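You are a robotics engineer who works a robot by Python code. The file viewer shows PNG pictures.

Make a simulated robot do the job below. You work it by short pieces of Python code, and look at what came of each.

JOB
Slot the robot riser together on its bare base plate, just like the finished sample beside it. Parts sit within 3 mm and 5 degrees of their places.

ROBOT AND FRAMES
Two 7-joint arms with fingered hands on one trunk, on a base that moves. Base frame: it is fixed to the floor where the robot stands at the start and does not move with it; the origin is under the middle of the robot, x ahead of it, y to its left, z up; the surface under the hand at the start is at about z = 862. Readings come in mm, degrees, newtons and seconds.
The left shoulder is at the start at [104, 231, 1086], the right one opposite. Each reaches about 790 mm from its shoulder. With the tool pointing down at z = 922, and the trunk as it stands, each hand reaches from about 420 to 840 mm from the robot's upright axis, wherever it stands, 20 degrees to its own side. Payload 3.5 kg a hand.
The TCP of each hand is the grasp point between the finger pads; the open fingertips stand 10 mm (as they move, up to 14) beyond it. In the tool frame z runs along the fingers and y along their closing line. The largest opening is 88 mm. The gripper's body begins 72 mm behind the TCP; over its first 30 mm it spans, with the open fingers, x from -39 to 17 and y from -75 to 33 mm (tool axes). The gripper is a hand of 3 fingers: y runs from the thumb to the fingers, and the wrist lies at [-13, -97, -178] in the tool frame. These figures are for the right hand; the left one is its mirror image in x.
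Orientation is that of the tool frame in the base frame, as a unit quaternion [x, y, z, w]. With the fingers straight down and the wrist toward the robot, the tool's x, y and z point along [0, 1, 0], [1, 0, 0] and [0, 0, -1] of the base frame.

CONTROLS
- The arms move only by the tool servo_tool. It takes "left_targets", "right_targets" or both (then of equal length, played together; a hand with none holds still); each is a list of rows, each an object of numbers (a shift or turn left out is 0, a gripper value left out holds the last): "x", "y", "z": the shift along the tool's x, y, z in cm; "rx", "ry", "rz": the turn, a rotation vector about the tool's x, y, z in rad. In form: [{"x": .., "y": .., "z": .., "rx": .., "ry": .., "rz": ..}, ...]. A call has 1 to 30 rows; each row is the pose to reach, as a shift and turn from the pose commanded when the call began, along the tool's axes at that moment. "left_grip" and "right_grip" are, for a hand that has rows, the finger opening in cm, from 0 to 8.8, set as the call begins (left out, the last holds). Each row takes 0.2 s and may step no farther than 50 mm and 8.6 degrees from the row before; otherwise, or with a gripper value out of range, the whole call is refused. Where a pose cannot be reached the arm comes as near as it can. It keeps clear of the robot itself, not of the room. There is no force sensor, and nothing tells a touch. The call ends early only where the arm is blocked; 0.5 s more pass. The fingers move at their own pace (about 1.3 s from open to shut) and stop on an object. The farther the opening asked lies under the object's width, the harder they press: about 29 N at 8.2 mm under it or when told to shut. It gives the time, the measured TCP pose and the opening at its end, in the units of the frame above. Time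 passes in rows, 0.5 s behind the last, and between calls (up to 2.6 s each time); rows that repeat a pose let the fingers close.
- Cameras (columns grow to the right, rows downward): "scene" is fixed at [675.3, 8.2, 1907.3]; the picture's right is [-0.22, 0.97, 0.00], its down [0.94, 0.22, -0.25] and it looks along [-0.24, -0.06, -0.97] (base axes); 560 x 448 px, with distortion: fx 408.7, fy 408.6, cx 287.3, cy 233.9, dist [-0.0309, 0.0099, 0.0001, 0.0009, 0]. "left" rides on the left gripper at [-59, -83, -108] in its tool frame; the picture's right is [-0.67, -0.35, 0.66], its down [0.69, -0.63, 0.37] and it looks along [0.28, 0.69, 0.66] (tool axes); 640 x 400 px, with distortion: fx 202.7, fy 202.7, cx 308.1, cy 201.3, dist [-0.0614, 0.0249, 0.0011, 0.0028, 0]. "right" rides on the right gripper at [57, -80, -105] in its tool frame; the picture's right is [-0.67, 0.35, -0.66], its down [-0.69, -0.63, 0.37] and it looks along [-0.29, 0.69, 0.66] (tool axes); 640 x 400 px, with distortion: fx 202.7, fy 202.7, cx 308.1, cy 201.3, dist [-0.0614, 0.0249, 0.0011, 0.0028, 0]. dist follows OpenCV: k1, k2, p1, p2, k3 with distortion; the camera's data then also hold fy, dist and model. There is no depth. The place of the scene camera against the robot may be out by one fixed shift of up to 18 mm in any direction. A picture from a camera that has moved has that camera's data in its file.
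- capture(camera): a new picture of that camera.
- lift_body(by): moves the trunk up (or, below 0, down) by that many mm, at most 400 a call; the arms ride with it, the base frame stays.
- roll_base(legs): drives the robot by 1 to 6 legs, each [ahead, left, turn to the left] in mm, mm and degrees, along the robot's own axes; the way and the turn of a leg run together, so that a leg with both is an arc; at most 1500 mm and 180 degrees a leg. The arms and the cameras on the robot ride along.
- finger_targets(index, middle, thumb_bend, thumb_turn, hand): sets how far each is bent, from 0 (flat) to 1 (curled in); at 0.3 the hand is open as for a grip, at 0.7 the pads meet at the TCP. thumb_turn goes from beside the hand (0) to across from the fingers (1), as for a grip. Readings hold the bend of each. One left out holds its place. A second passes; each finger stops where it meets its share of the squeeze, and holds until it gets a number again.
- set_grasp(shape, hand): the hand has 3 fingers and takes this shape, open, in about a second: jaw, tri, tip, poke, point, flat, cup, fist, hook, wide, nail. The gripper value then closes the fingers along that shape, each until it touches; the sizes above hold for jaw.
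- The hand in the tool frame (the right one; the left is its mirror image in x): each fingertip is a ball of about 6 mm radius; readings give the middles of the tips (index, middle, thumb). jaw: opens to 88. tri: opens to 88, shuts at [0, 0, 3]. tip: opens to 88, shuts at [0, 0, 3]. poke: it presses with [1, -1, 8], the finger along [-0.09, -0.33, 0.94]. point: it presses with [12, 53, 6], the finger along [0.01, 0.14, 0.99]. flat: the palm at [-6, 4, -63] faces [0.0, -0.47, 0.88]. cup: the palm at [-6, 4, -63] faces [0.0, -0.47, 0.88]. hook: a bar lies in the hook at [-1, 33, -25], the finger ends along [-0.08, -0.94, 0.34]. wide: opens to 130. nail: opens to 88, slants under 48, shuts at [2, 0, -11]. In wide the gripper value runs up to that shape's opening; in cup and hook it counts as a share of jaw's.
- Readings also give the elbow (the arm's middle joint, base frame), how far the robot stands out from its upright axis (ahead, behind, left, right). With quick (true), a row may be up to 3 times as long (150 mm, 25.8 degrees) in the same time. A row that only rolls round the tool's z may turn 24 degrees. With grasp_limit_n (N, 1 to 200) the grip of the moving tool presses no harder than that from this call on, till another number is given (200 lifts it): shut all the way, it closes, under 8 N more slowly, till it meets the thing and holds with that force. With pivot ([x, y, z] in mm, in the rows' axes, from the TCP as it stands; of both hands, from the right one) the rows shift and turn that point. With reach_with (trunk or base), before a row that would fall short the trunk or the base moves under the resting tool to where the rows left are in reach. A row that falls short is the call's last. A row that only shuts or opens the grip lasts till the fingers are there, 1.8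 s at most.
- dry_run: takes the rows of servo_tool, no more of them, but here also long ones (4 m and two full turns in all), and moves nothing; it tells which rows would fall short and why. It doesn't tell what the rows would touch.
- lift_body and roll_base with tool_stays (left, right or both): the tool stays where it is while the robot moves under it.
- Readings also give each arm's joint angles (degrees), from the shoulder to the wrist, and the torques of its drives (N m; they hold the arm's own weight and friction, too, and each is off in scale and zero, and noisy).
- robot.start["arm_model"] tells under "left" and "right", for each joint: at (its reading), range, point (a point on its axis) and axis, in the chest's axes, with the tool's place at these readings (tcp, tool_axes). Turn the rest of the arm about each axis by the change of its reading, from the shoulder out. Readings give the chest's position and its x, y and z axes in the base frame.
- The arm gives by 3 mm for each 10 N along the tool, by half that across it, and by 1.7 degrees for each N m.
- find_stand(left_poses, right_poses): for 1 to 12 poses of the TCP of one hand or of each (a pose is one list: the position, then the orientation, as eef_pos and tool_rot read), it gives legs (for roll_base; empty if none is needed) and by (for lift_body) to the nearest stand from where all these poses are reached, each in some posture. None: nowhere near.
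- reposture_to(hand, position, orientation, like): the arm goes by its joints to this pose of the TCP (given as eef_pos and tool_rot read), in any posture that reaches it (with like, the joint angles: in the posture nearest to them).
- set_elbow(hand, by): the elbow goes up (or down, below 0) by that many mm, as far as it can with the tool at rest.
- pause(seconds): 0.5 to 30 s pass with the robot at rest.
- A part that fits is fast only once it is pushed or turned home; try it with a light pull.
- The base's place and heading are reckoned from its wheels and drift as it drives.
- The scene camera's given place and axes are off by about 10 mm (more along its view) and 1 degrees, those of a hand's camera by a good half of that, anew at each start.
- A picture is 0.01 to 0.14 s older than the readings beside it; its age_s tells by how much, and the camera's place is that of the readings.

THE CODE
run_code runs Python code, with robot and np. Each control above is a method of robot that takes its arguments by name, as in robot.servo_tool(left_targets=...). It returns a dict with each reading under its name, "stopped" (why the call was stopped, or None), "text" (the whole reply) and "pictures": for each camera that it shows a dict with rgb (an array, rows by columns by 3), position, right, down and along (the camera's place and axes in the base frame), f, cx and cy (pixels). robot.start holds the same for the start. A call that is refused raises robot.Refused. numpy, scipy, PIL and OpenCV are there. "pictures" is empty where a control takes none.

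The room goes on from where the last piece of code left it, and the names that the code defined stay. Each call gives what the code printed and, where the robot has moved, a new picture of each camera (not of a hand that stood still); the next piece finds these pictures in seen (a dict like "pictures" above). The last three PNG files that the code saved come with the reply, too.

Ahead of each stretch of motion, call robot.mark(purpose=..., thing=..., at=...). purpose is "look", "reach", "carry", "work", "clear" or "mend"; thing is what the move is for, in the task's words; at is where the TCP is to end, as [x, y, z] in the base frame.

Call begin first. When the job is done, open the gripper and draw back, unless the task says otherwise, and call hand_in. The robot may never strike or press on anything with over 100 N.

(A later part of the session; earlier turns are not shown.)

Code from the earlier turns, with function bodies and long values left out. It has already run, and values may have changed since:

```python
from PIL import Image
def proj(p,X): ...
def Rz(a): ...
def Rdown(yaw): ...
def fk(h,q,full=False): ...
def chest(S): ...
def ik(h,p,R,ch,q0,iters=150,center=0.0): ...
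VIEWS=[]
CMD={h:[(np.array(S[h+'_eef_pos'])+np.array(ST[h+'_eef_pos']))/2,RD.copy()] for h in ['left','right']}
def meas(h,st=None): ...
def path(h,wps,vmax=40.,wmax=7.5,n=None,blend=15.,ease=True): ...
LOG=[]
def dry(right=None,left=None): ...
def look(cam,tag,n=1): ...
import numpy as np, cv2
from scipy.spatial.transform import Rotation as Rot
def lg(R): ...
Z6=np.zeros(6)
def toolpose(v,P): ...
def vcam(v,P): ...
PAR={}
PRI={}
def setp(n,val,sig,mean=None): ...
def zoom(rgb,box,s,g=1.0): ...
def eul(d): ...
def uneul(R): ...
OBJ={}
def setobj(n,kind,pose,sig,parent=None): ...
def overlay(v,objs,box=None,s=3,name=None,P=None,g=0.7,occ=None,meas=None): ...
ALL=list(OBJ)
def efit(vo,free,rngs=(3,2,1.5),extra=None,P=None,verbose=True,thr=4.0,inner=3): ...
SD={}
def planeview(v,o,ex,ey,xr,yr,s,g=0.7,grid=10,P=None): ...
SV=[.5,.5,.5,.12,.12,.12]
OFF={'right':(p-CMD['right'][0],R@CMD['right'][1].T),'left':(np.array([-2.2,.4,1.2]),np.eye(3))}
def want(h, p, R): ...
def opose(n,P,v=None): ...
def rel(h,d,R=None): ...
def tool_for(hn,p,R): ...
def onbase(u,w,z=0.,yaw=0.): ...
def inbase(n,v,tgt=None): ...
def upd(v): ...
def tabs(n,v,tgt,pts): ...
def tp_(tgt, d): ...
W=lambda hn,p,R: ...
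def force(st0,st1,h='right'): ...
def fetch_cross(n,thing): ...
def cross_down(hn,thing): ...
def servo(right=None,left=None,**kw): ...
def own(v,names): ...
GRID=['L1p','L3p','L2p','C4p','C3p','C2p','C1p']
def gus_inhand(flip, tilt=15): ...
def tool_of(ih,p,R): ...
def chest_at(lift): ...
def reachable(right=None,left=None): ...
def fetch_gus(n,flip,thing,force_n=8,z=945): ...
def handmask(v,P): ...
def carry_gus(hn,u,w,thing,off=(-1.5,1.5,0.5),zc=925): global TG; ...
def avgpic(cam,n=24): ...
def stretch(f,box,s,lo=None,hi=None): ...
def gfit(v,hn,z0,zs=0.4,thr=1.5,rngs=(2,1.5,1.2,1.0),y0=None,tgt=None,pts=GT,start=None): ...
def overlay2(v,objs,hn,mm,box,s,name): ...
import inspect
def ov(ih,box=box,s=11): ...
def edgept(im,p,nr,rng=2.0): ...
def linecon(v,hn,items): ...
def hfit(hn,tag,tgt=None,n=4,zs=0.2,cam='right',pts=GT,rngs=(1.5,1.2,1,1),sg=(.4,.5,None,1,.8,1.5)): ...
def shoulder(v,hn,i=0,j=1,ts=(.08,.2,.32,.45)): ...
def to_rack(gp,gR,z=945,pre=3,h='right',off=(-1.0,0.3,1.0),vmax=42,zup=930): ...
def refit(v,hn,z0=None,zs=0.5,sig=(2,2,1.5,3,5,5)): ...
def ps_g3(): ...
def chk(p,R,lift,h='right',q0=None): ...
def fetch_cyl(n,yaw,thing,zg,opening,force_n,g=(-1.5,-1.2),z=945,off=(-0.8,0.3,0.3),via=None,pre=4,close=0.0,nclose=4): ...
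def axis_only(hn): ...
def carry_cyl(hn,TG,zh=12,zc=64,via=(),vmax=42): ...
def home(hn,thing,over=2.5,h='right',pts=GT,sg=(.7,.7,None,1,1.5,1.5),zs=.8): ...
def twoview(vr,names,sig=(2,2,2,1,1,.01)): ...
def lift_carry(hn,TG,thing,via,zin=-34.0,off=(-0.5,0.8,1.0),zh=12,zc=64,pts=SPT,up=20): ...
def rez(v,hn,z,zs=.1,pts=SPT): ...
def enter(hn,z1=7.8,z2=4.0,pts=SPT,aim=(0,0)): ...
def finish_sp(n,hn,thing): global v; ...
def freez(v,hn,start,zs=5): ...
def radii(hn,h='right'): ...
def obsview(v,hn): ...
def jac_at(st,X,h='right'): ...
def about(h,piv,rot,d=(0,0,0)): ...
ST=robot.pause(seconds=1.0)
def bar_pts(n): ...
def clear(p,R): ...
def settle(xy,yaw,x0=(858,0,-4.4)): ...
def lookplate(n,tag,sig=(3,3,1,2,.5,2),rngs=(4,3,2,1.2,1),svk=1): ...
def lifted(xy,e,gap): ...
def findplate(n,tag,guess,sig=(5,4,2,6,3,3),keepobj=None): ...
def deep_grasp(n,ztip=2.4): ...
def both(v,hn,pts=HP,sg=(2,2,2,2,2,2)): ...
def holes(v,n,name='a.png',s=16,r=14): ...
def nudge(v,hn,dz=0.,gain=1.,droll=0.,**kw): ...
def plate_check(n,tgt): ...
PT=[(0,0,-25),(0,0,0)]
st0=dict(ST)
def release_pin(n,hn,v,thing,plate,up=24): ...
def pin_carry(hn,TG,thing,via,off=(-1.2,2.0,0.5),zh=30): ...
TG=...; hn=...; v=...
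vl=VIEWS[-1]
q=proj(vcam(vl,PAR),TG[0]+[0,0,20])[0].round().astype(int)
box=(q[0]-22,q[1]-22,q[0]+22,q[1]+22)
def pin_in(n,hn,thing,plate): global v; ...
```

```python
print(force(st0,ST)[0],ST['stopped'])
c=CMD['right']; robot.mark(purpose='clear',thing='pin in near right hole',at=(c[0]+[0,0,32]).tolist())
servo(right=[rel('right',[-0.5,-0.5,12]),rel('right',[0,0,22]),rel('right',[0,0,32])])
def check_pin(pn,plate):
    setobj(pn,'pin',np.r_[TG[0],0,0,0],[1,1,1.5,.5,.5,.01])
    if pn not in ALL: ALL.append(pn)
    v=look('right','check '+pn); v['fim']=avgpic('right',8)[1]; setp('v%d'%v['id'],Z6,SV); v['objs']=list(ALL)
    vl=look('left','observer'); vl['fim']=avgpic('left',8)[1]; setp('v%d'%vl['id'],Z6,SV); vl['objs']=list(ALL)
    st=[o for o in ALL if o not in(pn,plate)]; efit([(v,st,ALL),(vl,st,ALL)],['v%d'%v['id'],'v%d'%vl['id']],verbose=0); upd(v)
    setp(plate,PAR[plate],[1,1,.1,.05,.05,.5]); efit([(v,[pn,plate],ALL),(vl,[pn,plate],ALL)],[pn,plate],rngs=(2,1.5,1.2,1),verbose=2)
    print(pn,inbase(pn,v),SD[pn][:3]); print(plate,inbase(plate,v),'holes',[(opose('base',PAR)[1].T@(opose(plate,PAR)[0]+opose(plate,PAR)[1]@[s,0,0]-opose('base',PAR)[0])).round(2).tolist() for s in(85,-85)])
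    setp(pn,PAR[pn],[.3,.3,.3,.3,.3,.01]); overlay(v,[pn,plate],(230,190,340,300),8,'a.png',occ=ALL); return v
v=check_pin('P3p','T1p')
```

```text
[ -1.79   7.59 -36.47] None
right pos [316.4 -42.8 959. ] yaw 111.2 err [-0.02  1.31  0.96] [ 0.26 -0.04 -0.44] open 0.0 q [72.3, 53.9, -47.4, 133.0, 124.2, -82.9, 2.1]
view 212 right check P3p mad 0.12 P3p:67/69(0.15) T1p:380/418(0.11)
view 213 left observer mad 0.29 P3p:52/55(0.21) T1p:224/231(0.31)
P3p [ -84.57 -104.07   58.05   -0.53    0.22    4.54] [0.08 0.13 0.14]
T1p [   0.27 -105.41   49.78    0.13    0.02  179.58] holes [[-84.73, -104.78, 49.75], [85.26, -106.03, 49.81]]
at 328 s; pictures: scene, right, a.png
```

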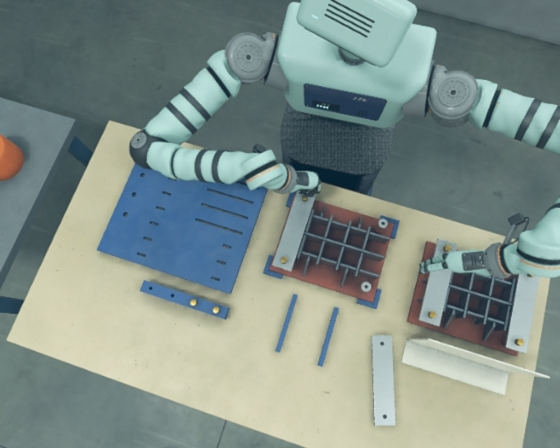

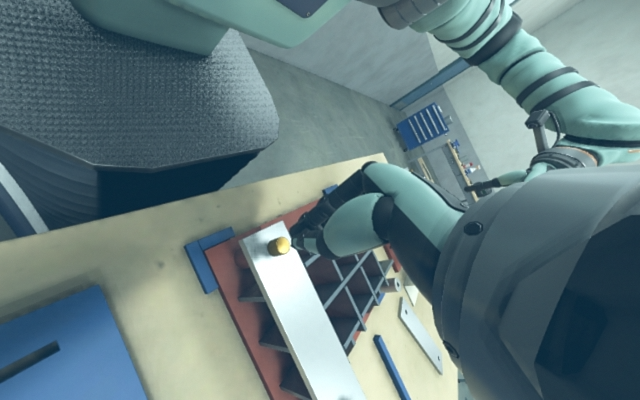

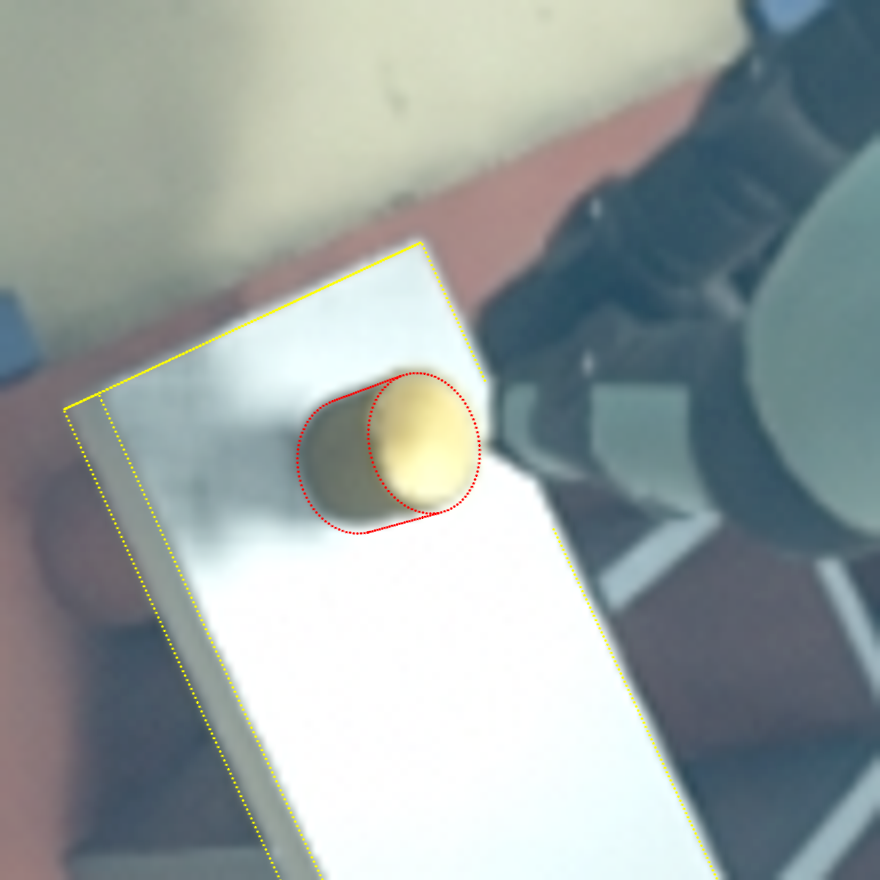

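```python
def feats(st,h='right'):
    P,T,pts,axs=fk(h,st[h+'_joint angles'],True); g=chest(st)[1].T@[0,0,1.]; F=[]
    for j in range(7):
        vs=[(pts[k]-pts[j])/1000 for k in range(j+1,7)]+[axs[k]*.1 for k in range(j+1,7)]+[T[:,i]*.1 for i in range(3)]
        F.append(np.r_[[np.cross(axs[j],x)@g for x in vs],1.])
    return F,np.cross(axs,P-pts)@g/1000
L=[l['st'] for l in LOG]; emp=[s for s in L if s['right_opening']>12 and (s['clock']<151 and s['right_opening']>15 or s['clock']>151) and not(263.5<s['clock']<301.9) or (151<s['clock']<202 and s['right_opening']<5)]
C=[]
for j in range(7):
    A=np.array([feats(s)[0][j] for s in emp]); y=np.array([s['right_joint torques'][j] for s in emp]); w=np.ones(len(y))
    for it in range(8): c=np.linalg.solve((A*w[:,None]).T@A+1e-5*np.eye(A.shape[1]),(A*w[:,None]).T@y); r=y-A@c; sg=1.5*np.median(np.abs(r)); w=1/(1+(r/sg/2)**2)
    C.append((c,sg))
print(len(emp),[round(c[1],2) for c in C])
for s in L:
    if 262<s['clock']<303:
        F,J=feats(s); r=np.array([s['right_joint torques'][j]-F[j]@C[j][0] for j in range(7)]); w=1/np.array([c[1] for c in C])**2; print(s['clock'],s['right_opening'],'Fz %.1f'%((J*w)@r/((J*w)@J)))
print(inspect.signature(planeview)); print([k for k in OBJ if k not in ALL])
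```

```text
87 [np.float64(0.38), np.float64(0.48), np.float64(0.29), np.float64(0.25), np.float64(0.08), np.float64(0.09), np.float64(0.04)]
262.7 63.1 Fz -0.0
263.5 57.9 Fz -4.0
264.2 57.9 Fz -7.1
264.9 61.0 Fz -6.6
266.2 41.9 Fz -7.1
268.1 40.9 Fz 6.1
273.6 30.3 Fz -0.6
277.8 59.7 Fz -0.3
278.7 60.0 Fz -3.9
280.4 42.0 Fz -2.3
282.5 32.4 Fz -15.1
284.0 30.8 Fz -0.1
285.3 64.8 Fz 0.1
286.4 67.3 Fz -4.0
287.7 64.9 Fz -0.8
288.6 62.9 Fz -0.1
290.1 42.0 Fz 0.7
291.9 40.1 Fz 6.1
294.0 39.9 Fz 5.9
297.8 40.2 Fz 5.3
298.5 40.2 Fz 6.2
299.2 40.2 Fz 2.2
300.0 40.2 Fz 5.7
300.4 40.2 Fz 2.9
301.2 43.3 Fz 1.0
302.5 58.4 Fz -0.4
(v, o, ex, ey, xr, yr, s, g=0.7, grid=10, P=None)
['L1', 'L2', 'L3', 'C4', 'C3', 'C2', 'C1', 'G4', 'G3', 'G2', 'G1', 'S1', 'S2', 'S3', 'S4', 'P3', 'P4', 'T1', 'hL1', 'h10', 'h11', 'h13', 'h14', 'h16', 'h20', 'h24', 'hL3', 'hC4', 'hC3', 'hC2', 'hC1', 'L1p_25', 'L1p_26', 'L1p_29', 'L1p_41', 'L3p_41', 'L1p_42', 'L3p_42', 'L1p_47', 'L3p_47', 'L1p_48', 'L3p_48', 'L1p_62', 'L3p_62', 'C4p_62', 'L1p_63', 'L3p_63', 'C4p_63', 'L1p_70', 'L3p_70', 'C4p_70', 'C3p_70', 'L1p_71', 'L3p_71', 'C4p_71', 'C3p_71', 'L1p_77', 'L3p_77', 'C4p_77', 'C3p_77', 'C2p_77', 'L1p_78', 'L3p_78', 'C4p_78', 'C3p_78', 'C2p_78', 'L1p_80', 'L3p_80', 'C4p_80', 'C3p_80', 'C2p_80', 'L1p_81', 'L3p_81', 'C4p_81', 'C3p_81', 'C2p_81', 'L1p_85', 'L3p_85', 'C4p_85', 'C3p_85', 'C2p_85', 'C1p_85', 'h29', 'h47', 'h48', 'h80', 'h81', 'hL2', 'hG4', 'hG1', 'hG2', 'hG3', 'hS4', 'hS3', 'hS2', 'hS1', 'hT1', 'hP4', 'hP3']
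at 328 s; pictures: none, as the robot has not moved
```

```python
byid=lambda i:[x for x in VIEWS if x['id']==i][0]
vs=look('scene','plan T2'); vs['fim']=avgpic('scene',8)[1]; setp('v%d'%vs['id'],Z6,[.01]*6); vs['objs']=list(ALL)
def grid_img(v,z,x0,x1,y0,y1,s=3):
    xs=np.arange(x0,x1,1/s); ys=np.arange(y0,y1,1/s); X=np.array(np.meshgrid(xs,ys,indexing='ij')).reshape(2,-1).T; uv=proj(vcam(v,PAR),np.c_[X,np.full(len(X),z)]).astype(np.float32).reshape(len(xs),len(ys),2)
    im=cv2.remap(v.get('fim',v['pic']['rgb'].astype(np.float32)),uv[...,0],uv[...,1],cv2.INTER_CUBIC).clip(0,255).astype(np.uint8)
    for x in range(int(np.ceil(x0/20))*20,x1,20): cv2.line(im,(0,(x-x0)*s),(12,(x-x0)*s),(255,0,0),1); cv2.putText(im,str(x),(14,(x-x0)*s+4),0,.35,(200,0,0),1)
    for y in range(int(np.ceil(y0/20))*20,y1,20): cv2.line(im,((y-y0)*s,0),((y-y0)*s,12),(255,0,0),1); cv2.putText(im,str(y),((y-y0)*s-10,24),0,.35,(200,0,0),1)
    return im
Image.fromarray(grid_img(vs,855,460,860,60,400,3)).save('a.png')
Image.fromarray(np.hstack([zoom(byid(205)['fim'].astype(np.uint8),(220,0,360,140),6,.8),zoom(byid(133)['pic']['rgb'],(240,200,380,340),6,.8)])).save('b.png')
```

```text
at 332 s; pictures: a.png, b.png
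```

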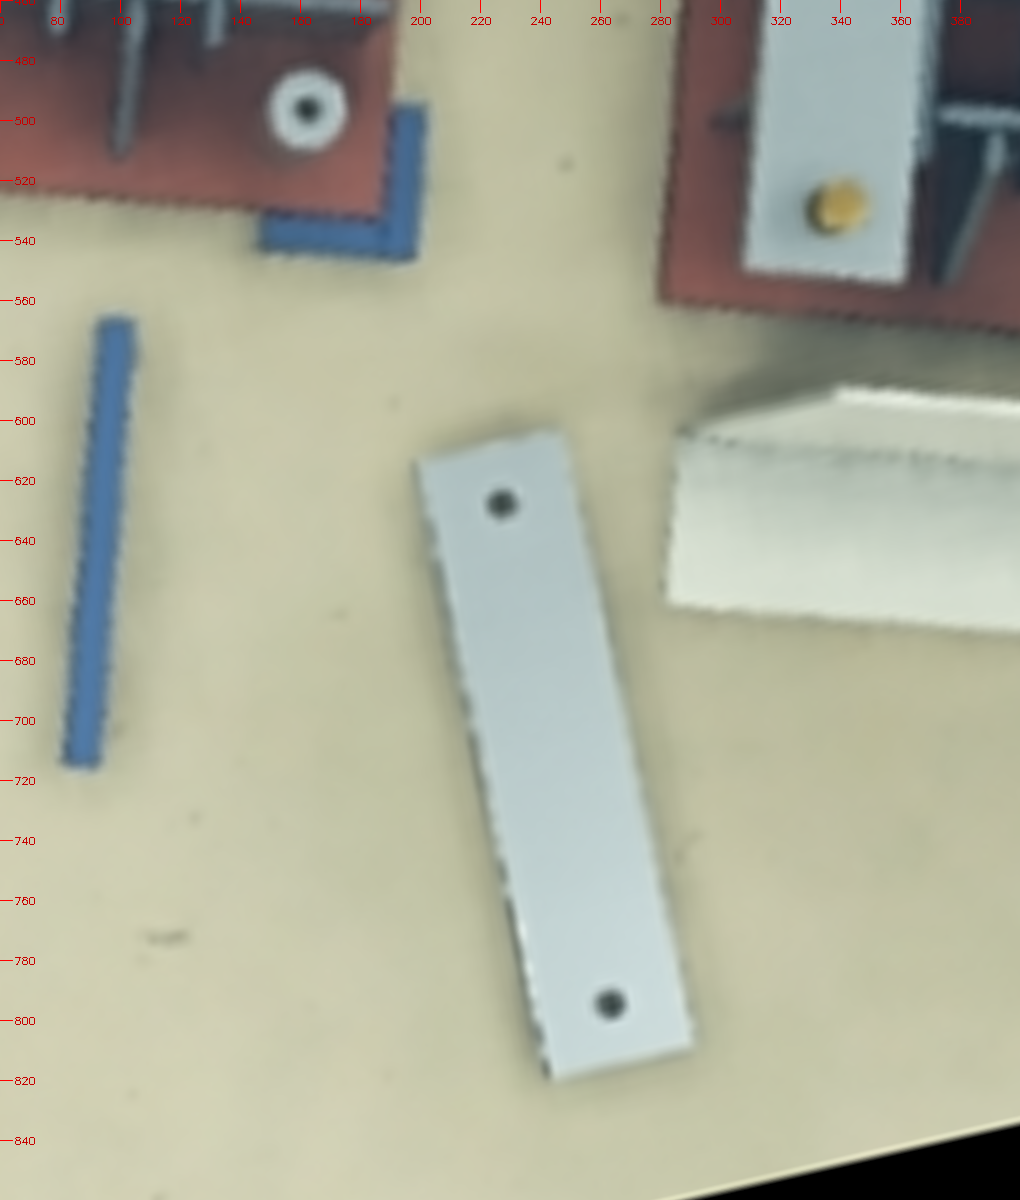

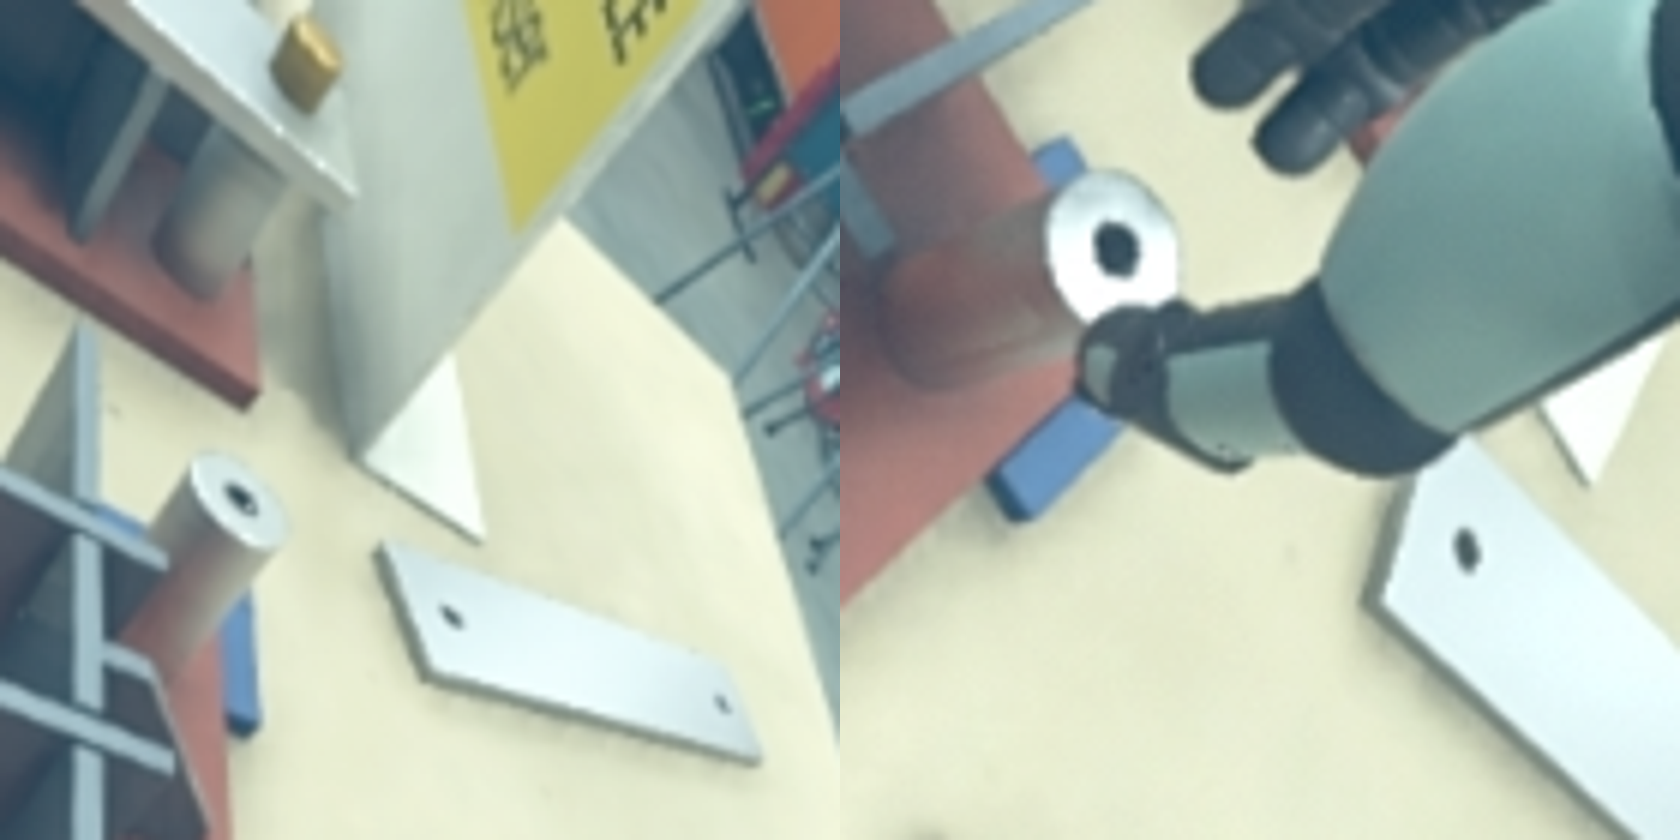

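```python
def drawbox(im,v,box,s,pts,col=(255,0,0)):
    c=vcam(v,PAR)
    for a,b in pts:
        X=np.linspace(a,b,30); q=(proj(c,X)-box[:2]+.5)*s-.5
        for p in q: cv2.circle(im,(int(p[0]*16),int(p[1]*16)),12,col,-1,cv2.LINE_AA,4)
def brk(h,u0=111,u1=123,w0=101,w1=153):
    P=lambda u,w,z: onbase(u,w,z-10)[0]; E=[]
    for z in (0,h): E+=[(P(u0,w0,z),P(u1,w0,z)),(P(u1,w0,z),P(u1,w1,z)),(P(u0,w0,z),P(u0,w1,z))]
    E+=[(P(u,w0,0),P(u,w0,h)) for u in(u0,u1)]; return E
ims=[]
for i in (133,205,166+23):
    vv=byid(i); q=proj(vcam(vv,PAR),onbase(117,110,-5)[0])[0].round().astype(int); box=np.array((q[0]-20,q[1]-20,q[0]+20,q[1]+20)); 
    im=zoom(vv.get('fim',vv['pic']['rgb']).astype(np.uint8),tuple(box),14,.8).copy(); drawbox(im,vv,box,14,brk(8)); ims.append(im)
Image.fromarray(np.hstack(ims)).save('a.png')
```

```text
at 332 s; pictures: a.png
```

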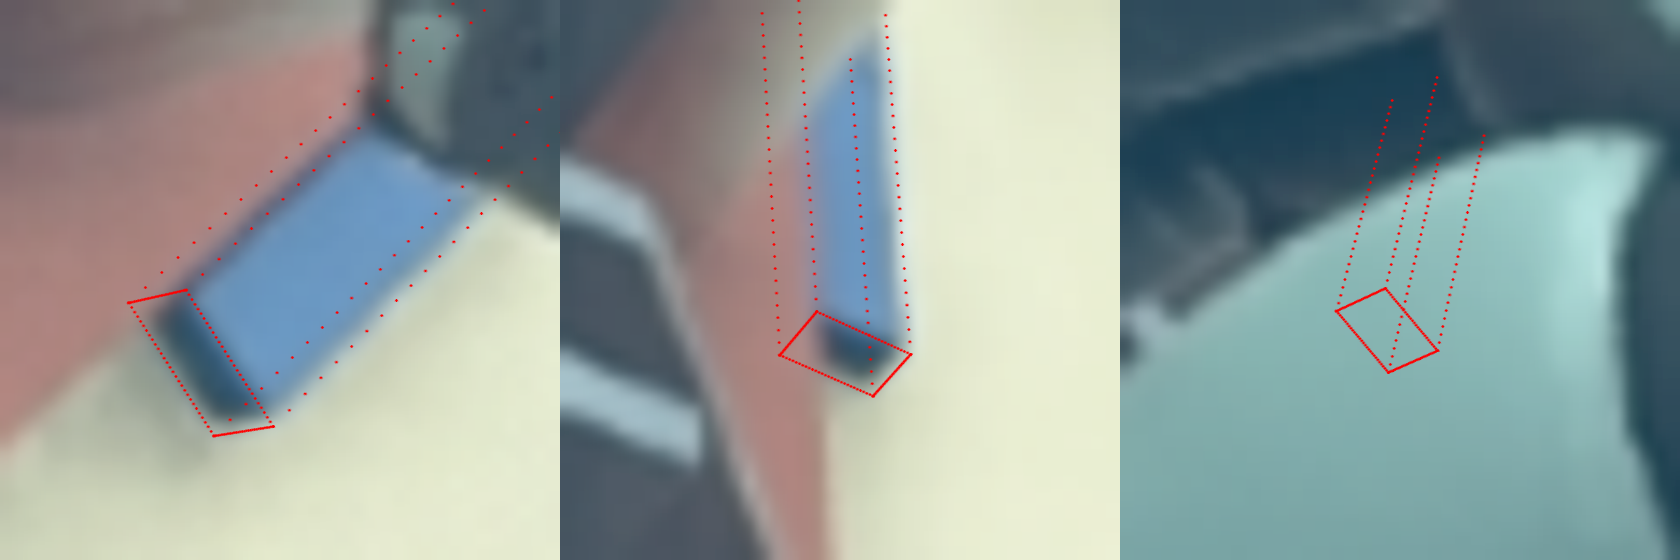

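```python
def unproj_z(v,uv,z):
    from scipy.optimize import least_squares
    c=vcam(v,PAR); return least_squares(lambda x: proj(c,[x[0],x[1],z])[0]-uv,[400,0]).x
print([unproj_z(vs,q,850).round() for q in ((110,122),(270,166),(420,205),(520,230),(520,440))])
cp,cR=chest(ST); qr=np.array(ST['right_joint angles'])
def chk2(p,R,sh,q0):
    return ik('right',p,R,(cp+np.array([sh[0],sh[1],0.]),cR),q0,center=300.)
qa=np.array([84.1,7.0,-45.4,59.5,111.0,-92.4,-17.9]); qb=np.array([66.7,58.4,-39.9,61.7,125.1,-84.7,-26.6]); qc=np.array([73.2,53.3,-47.8,132.4,124.9,-84.1,3.2])
T={'pinch':((628,227,859),102,qa),'deep':((620.5,219.5,861),104.5,qa),'place':((420.6,160.5,917),85.5,qc),'P1 25':((643,-193,890),25,qb),'P2 10':((639,-253,890),10,qb),'P2 30':((639,-253,890),30,qb),'FL 45':((505,154,960),45,qc),'NL 100':((336,167,965),100,qc),'NL 115':((336,167,965),115,qc),'via 90':((400,235,965),90,qc)}
for k,(p,y,q0) in T.items(): print(k.ljust(8),' | '.join('%s: e%.0f m%.0f el%.0f'%((sh,)+(lambda r:(r[1],r[2],r[0][3]))(chk2(p,Rdown(y),sh,q0))) for sh in ((0,220),(0,250),(0,280),(20,250))))
print(robot.find_stand(right_poses=[list(map(float,p))+Rot.from_matrix(Rdown(y)).as_quat().tolist() for p,y,q0 in T.values()])['text'])
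```

```text
[array([ 191., -652.]), array([ 223., -160.]), array([243., 268.]), array([253., 542.]), array([776., 590.])]
pinch    (0, 220): e5 m6 el8 | (0, 250): e0 m9 el11 | (0, 280): e0 m23 el25 | (20, 250): e0 m38 el40
deep     (0, 220): e2 m9 el11 | (0, 250): e0 m23 el25 | (0, 280): e0 m29 el31 | (20, 250): e0 m41 el43
place    (0, 220): e0 m26 el118 | (0, 250): e0 m24 el120 | (0, 280): e0 m24 el120 | (20, 250): e0 m20 el124
P1 25    (0, 220): e0 m56 el63 | (0, 250): e0 m53 el56 | (0, 280): e0 m46 el48 | (20, 250): e0 m53 el64
P2 10    (0, 220): e0 m59 el61 | (0, 250): e0 m51 el53 | (0, 280): e0 m41 el43 | (20, 250): e0 m57 el61
P2 30    (0, 220): e0 m43 el45 | (0, 250): e0 m31 el33 | (0, 280): e5 m9 el11 | (20, 250): e0 m43 el45
FL 45    (0, 220): e0 m31 el113 | (0, 250): e0 m29 el115 | (0, 280): e0 m28 el116 | (20, 250): e0 m24 el120
NL 100   (0, 220): e0 m13 el131 | (0, 250): e0 m11 el133 | (0, 280): e0 m10 el134 | (20, 250): e0 m7 el137
NL 115   (0, 220): e0 m18 el126 | (0, 250): e0 m17 el127 | (0, 280): e0 m16 el128 | (20, 250): e0 m12 el132
via 90   (0, 220): e0 m28 el116 | (0, 250): e0 m25 el119 | (0, 280): e0 m23 el121 | (20, 250): e0 m21 el123
legs: [[75.0, 225.0, 0.0]]
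by: -100.0
at 334 s; pictures: scene
```

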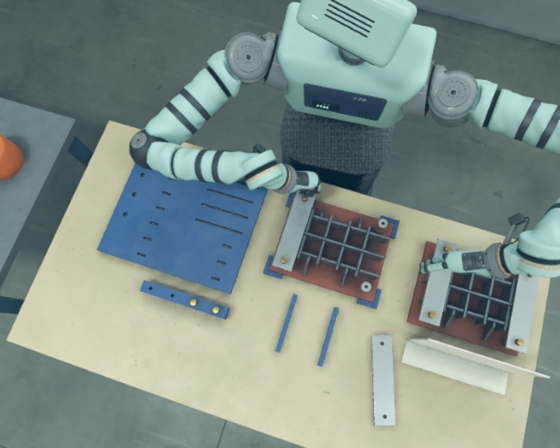

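```python
Image.fromarray(np.vstack([zoom(byid(212)['fim'].astype(np.uint8),(0,0,400,260),3,.6),zoom(byid(213)['fim'].astype(np.uint8),(240,0,640,260),3,.6)])).save('a.png')
Image.fromarray(zoom(vs['fim'].astype(np.uint8),(260,60,420,220),6,.6)).save('b.png')
```

```text
at 334 s; pictures: a.png, b.png
```

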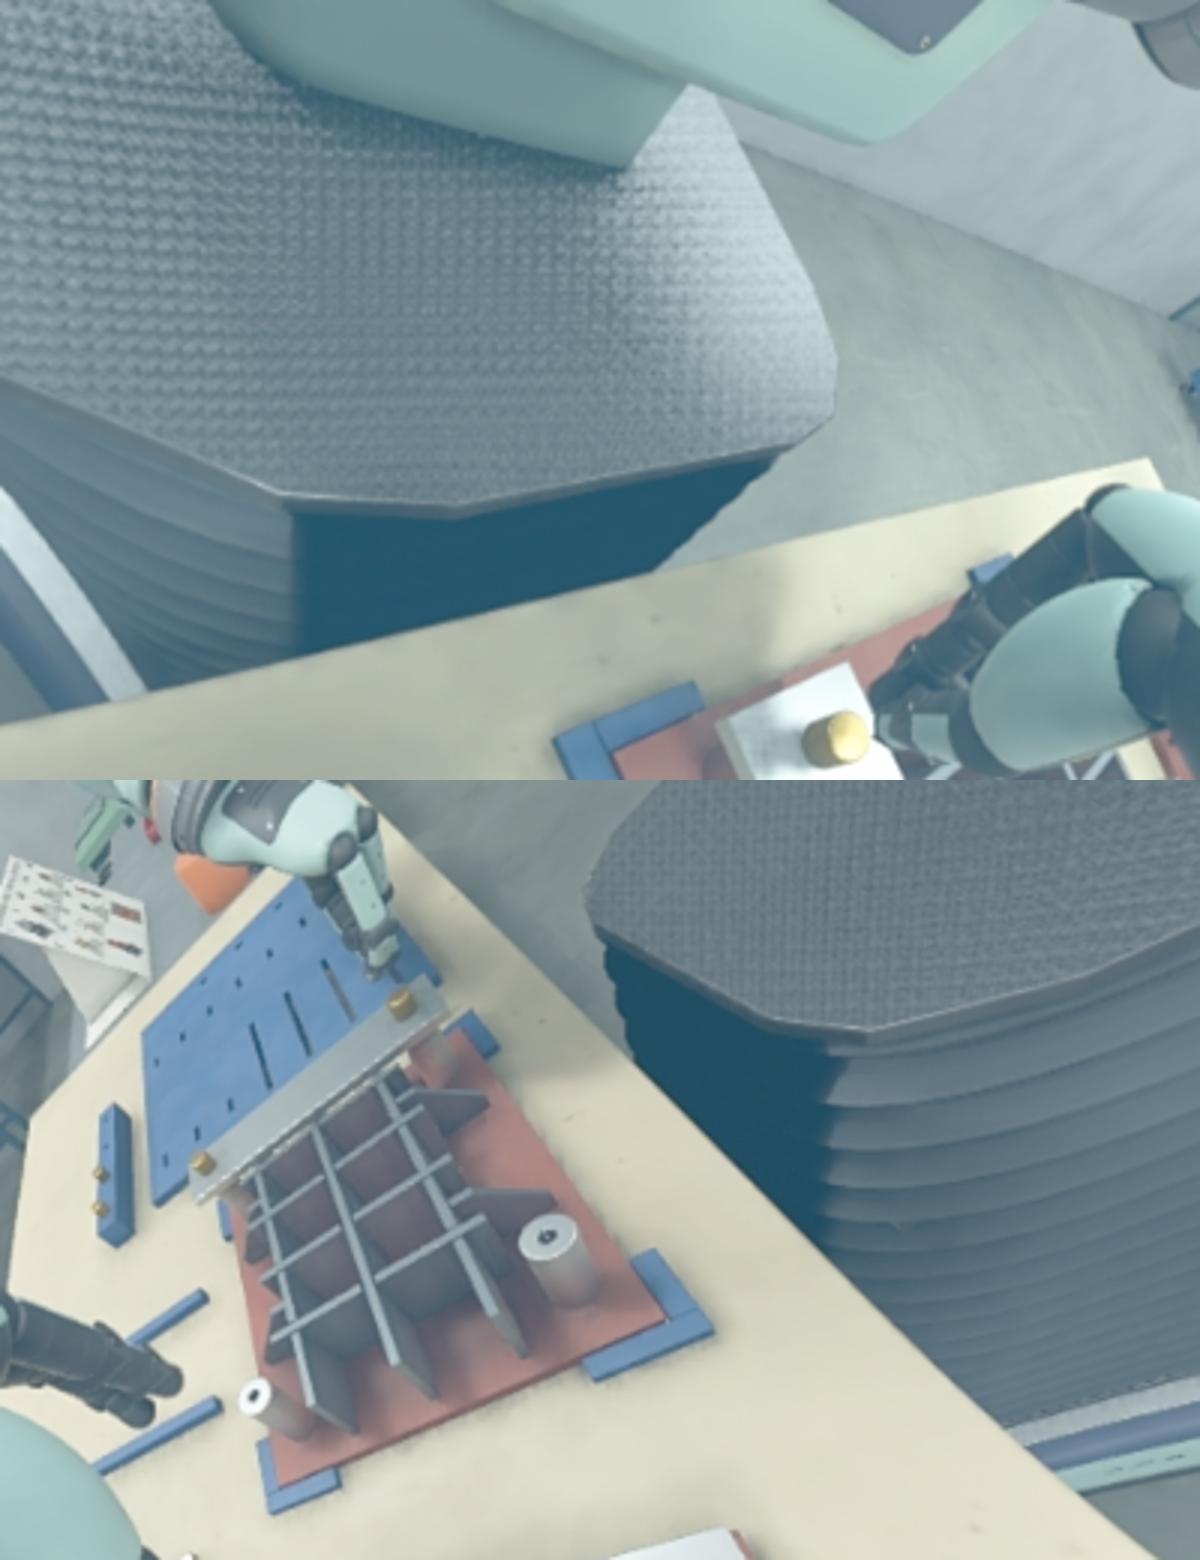

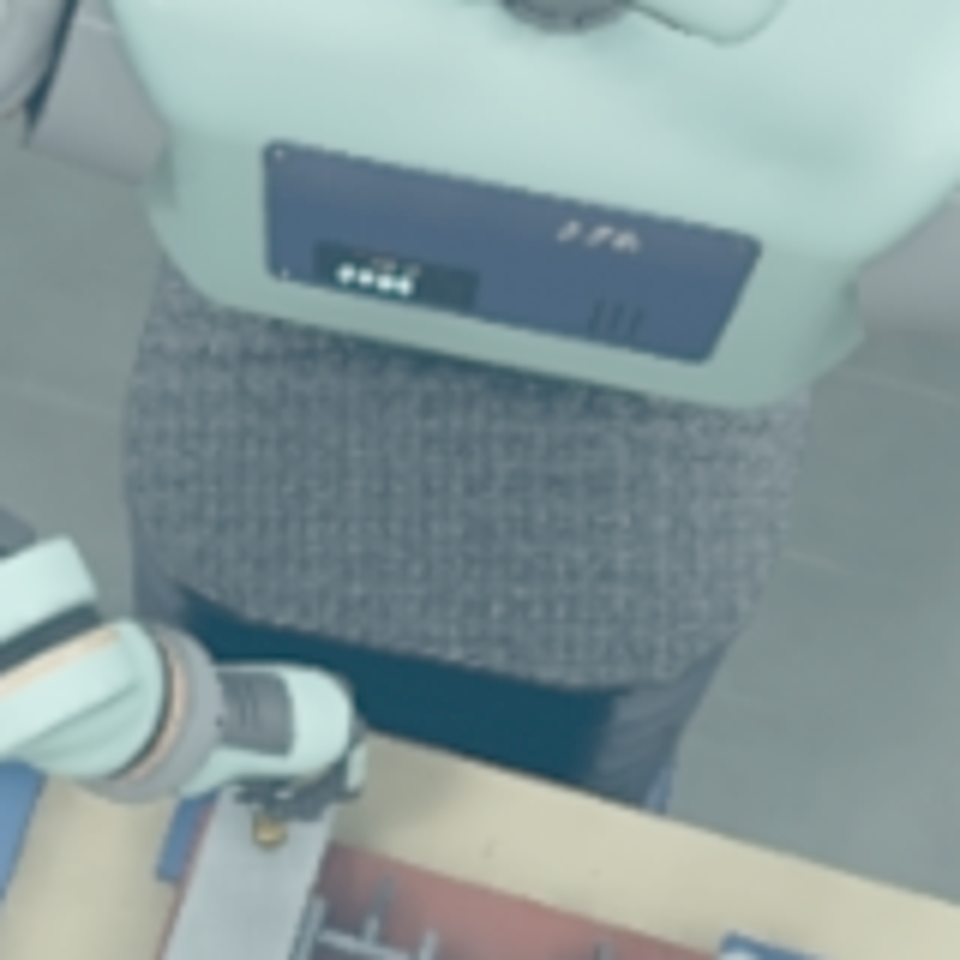

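```python
from scipy.optimize import least_squares
def tri(obs,x0=(180,0,900)):
    r=least_squares(lambda x: np.concatenate([proj(vcam(byid(i),PAR),x)[0]-q for i,q in obs]),x0); return r.x.round(),np.abs(r.fun).max().round(1)
print(tri([(212,(151.7,171.7)),(213,(439,49.3))]),tri([(212,(265,150)),(213,(496.7,81.7))]))
print([unproj_z(byid(212),q,850).round() for q in ((50,231),(217,190),(381,153))],[unproj_z(byid(213),q,850).round() for q in ((452,95),(573,215))])
print(tri([(212,(277,137)),(213,(528,83))]))
```

```text
(array([195., -78., 848.]), np.float64(0.9)) (array([196.,  82., 851.]), np.float64(1.3))
[array([ 226., -155.]), array([235., -25.]), array([289., 617.])] [array([241.,  51.]), array([260., 290.])]
(array([182., 118., 855.]), np.float64(0.7))
at 334 s; pictures: none, as the robot has not moved
```

```python
GRID+=['P4p','P3p']
robot.mark(purpose='reach',thing='second top plate',at=[628,227,859])
b0=np.array(ST['robot x, y, heading']); pre={h:meas(h) for h in CMD}
r=robot.roll_base(legs=[[20,250,0]]); ST=r; b1=np.array(r['robot x, y, heading']); print(r['stopped'],b0,b1,r['clock'],r['chest position'])
Rr=Rz(b1[2]-b0[2])
for h in CMD:
    CMD[h]=[np.r_[b1[:2],0]+Rr@(CMD[h][0]-np.r_[b0[:2],0]),Rr@CMD[h][1]]; print(h,meas(h)[0]-CMD[h][0],lg(meas(h)[1]@CMD[h][1].T))
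dry([CMD['right']]); print([(CMD['right'][0]+CMD['right'][1]@np.array(t)).round(1) for t in ST['right_fingertips']])
v=look('right','after roll'); v['fim']=avgpic('right',6)[1]; setp('v%d'%v['id'],Z6,np.array(SV)*8); v['objs']=list(ALL)
vl=look('left','after roll'); vl['fim']=avgpic('left',6)[1]; setp('v%d'%vl['id'],Z6,np.array(SV)*8); vl['objs']=list(ALL)
Image.fromarray(np.vstack([overlay(v,ALL,None,2,occ=ALL),overlay(vl,ALL,None,2,occ=ALL)])).save('a.png')
```

```text
None [ 3.6  1.7 -0.1] [ 19.5 261.6   0.1] 336.4 [47.9, 263.2, 1111.5]
left [ 2.41  1.04 -0.1 ] [-0.11 -0.02 -0.03]
right [2.83 1.82 1.96] [ 0.04 -0.08 -0.65]
every row is in reach
right fingertips at the last pose, as now bent (base frame): [[331.0, 217.0, 956.0], [344.0, 222.0, 958.0], [338.0, 215.0, 957.0]]
[array([329. , 216.7, 954.7]), array([341.3, 221.2, 956.4]), array([336.4, 213.5, 956. ])]
at 339 s; pictures: scene, right, left, a.png
```

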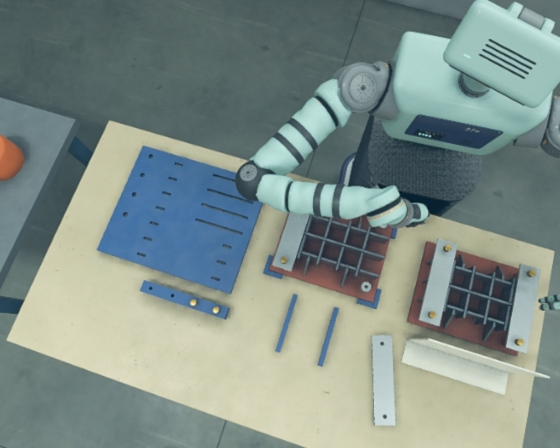

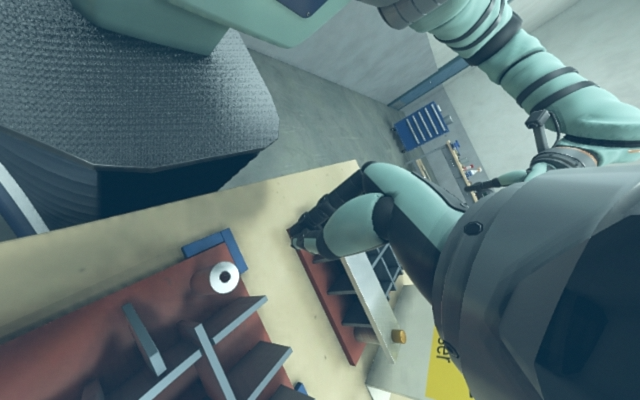

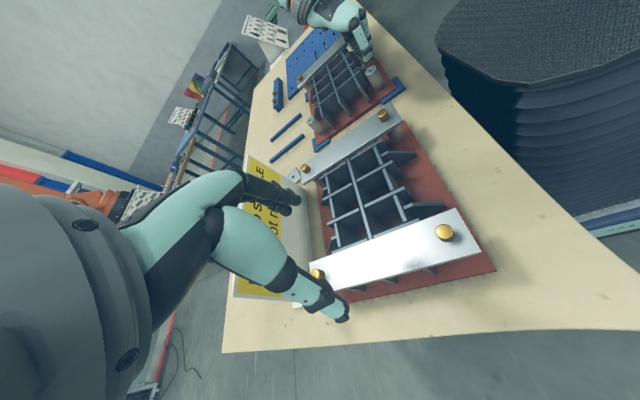

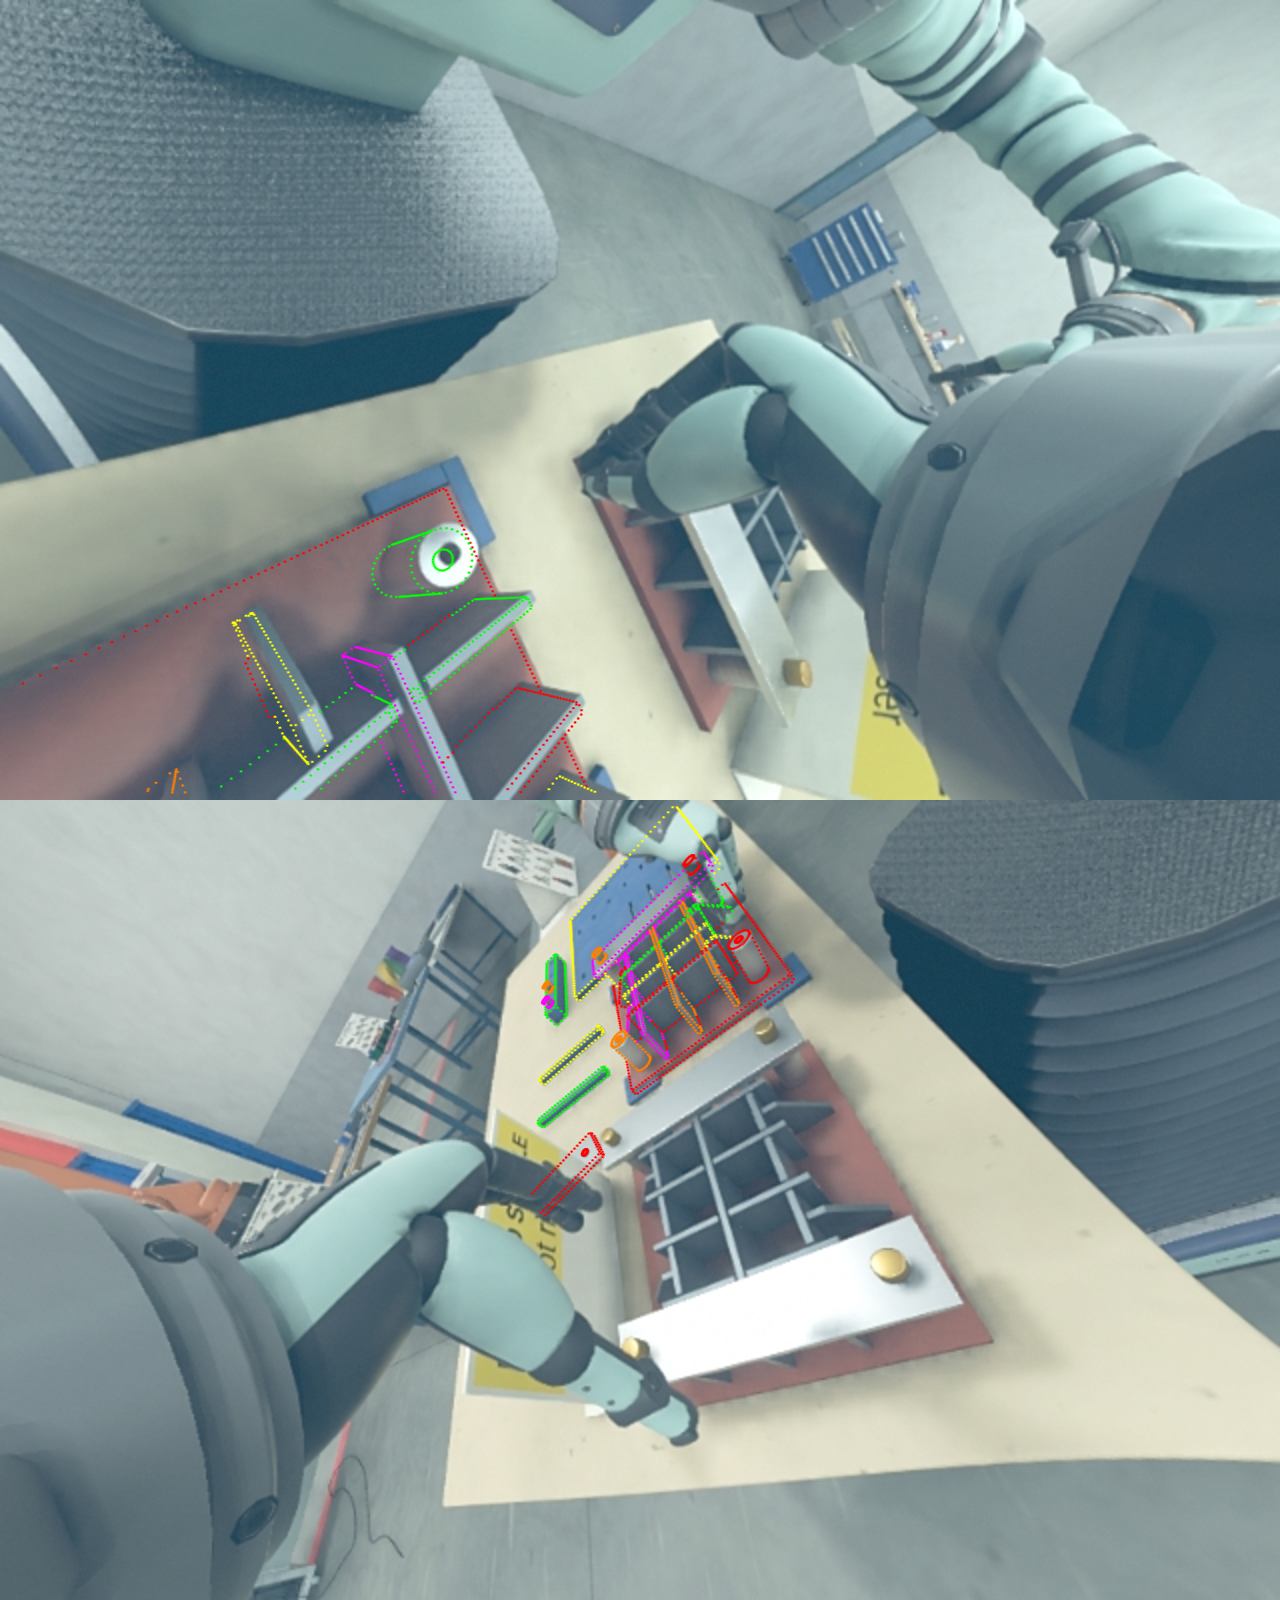

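```python
CMD['right'][0]=CMD['right'][0]+[2.1,0.9,1.3]; CMD['right'][1]=Rz(-0.4)@CMD['right'][1]; CMD['left'][0]=CMD['left'][0]+[2.5,1,0]
vis=['base','S3p','G1p','L1p','L2p','L3p','C4p']
efit([(v,vis,ALL)],['v%d'%v['id']],rngs=(7,6,4,3,2,1.2),verbose=2)
efit([(vl,[o for o in ALL if o not in('T2','P3p')],ALL)],['v%d'%vl['id']],rngs=(3,3,2,1.2),verbose=1)
for vv in (v,vl):
    n='v%d'%vv['id']; p,R=toolpose(vv,PAR); m=meas(vv['cam']); print(vv['cam'],PAR[n],SD[n],'true-reported',p-m[0],lg(R@m[1].T))
overlay(v,ALL,(0,200,340,400),4,'a.png',occ=ALL); print([(n,OBJ[n][1]) for n in ALL if OBJ[n][1] is not None],SV)
```

```text
view 215 right after roll mad 0.14 base:201/218(0.15) S3p:161/199(0.24) G1p:38/175(0.57) L1p:34/35(0.33) L2p:109/115(0.09) L3p:205/252(0.10) C4p:166/215(0.11)
view 216 left after roll mad 0.19 
right [-0.04 -4.5   1.84  0.27 -0.05  0.15] [0.06 0.05 0.1  0.04 0.04 0.02] true-reported [ 0.03 -5.36  0.77] [ 0.37 -0.03  0.22]
left [ 0.54 -3.09  0.82  0.05  0.1   0.13] [0.25 0.31 0.38 0.03 0.04 0.03] true-reported [-0.48 -3.81  1.9 ] [0.2  0.04 0.06]
[] [0.5, 0.5, 0.5, 0.12, 0.12, 0.12]
at 339 s; pictures: a.png
```

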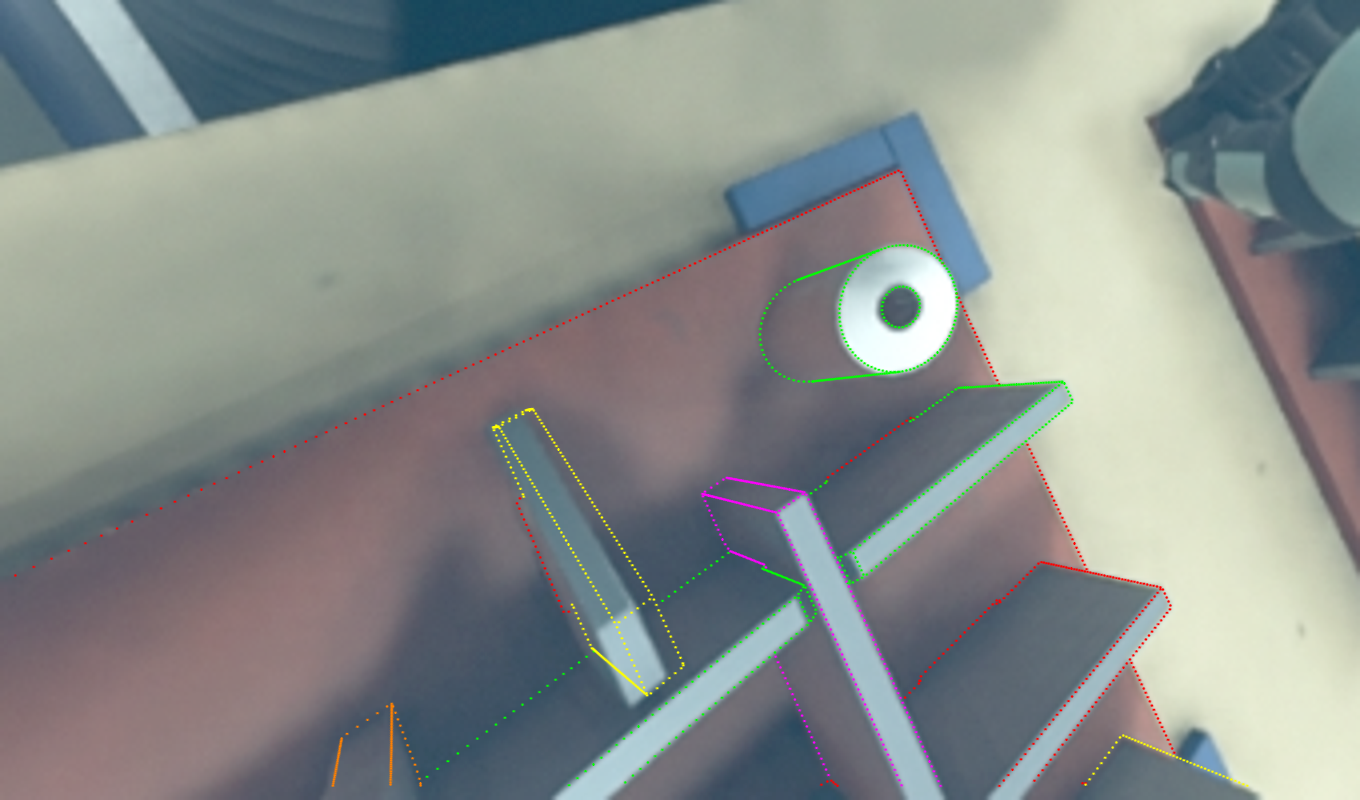

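```python
def nominal(n,u,w,z,yaw,sig): p,R=onbase(u,w,z,yaw); setp(n,np.r_[p,uneul(R)],sig)
nominal('G1p',-72.5,50,0,-90,[.6,.6,.5,1,3,2])
efit([(v,vis,ALL),(vl,['G1p'],ALL)],['v%d'%v['id'],'G1p'],rngs=(3,2,1.2,1),verbose=2); print(inbase('G1p',v,onbase(-72.5,50,0,-90)),SD['G1p'])
for n,(u,w,y) in {'G2p':(-72.5,-50,-90),'G3p':(72.5,50,90),'G4p':(72.5,-50,90)}.items(): nominal(n,u,w,0,y,[.3,.3,.3,.5,1,1])
print(PAR['v%d'%v['id']])
dyaw=0.14; piv=np.array([330,200,0.]); dt=np.array([0.3,-4.4,0.6])   # true = Rz(dyaw)(rep-piv)+piv+dt
for n in ALL:
    d=PAR[n].copy(); R=Rz(-dyaw)@eul(d[3:]); PAR[n]=np.r_[Rz(-dyaw)@(d[:3]-piv-dt*[1,1,0])+piv,uneul(R)]
    if OBJ[n][0] in('sp','pin'): PAR[n][3:]=d[3:]
    PRI[n]=(PAR[n].copy(),PRI[n][1])
setp('v%d'%v['id'],Z6,np.array(SV)*2); efit([(v,vis,ALL)],['v%d'%v['id']],rngs=(3,2,1.2),verbose=1); upd(v); print(PAR['v%d'%v['id']],OFF['right'][0],lg(OFF['right'][1]),PAR['base'],PAR['T2'])
BP=np.vstack([bar_pts('bar1'),bar_pts('bar2')])
```

```text
view 215 right after roll mad 0.13 base:196/216(0.14) S3p:162/199(0.24) G1p:145/176(0.15) L1p:34/35(0.35) L2p:109/115(0.09) L3p:204/253(0.10) C4p:165/215(0.12)
view 216 left after roll mad 0.34 G1p:19/22(0.34)
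[ 0.24 -0.26  0.07  0.94  0.12  0.45] [0.33 0.07 0.39 0.46 0.1  0.11]
[-0.04 -4.5   1.84  0.28 -0.06  0.14]
view 215 right after roll mad 0.13 
[-0.3  -0.09  1.81  0.27 -0.06  0.  ] [ 0.5  -0.03  1.39] [ 0.4  -0.12 -0.18] [411.65  59.98 860.02  -0.     0.01  -4.68] [710.95 248.   850.34  -0.    -0.01  11.98]
at 339 s; pictures: none, as the robot has not moved
```

```python
PAR['T2'][2]=850.1; pT,RT=opose('T2',PAR); gR=Rdown(PAR['T2'][5]+90); gp=pT+RT@[-85,0,9.9]-gR@np.array([-1,-1.0,0]); print(gp)
OFF['right']=(np.array([0,0.3,1.0]),np.eye(3)); c=CMD['right']
ps=path('right',[want('right',[520,200,950],Rdown(104)),want('right',[600,208,925],gR),want('right',gp+[-4,-5,36],gR),want('right',gp+[0,0,14],gR)],vmax=40,blend=10); print([p[0].round().tolist() for p in ps])
robot.mark(purpose='reach',thing='near end of second top plate',at=gp.tolist())
if reachable(ps+[want('right',gp+[0,0,-2],gR)]):
    servo(right=ps,right_grip=5.9)
    v=lookplate('T2','pregrasp T2',sig=(3,3,.1,.02,.02,1),svk=2)
    overlay(v,ALL,None,2,'a.png',occ=ALL)
```

```text
[626.62 231.12 859.99]
[[353.0, 216.0, 958.0], [390.0, 212.0, 956.0], [427.0, 209.0, 954.0], [464.0, 205.0, 952.0], [501.0, 202.0, 950.0], [537.0, 201.0, 944.0], [572.0, 205.0, 933.0], [604.0, 211.0, 918.0], [623.0, 227.0, 891.0], [627.0, 231.0, 873.0]]
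right pos [626.9 228.5 872.8] yaw 101.9 err [ 0.28 -2.32 -0.19] [ 0.23  0.02 -0.05] open 57.6 q [82.7, 24.6, -49.4, 45.6, 128.9, -96.4, -42.3]
view 217 right pregrasp T2 mad 0.18 base:141/176(0.34) T2:520/564(0.13) bar2:55/102(0.44) L1p:17/17(0.35) S4p:181/211(0.36)
 plate [713.86 246.92 850.09   0.    -0.    11.69] moved [ 2.91 -1.08 -0.01  0.    0.   -0.29] clear (np.float64(-0.02), None)
 tool [628.17 227.68 873.46] off [ 1.56 -3.15  0.47] dv [ 1.75 -0.45  0.92  0.07 -0.22 -0.57]
 tips world z [np.float64(869.5), np.float64(870.6), np.float64(870.9)] in plate [[-92.4, 33.8, 19.4], [-78.3, 33.3, 20.5], [-87.6, -37.0, 20.8]]
at 341 s; pictures: scene, right, a.png
```

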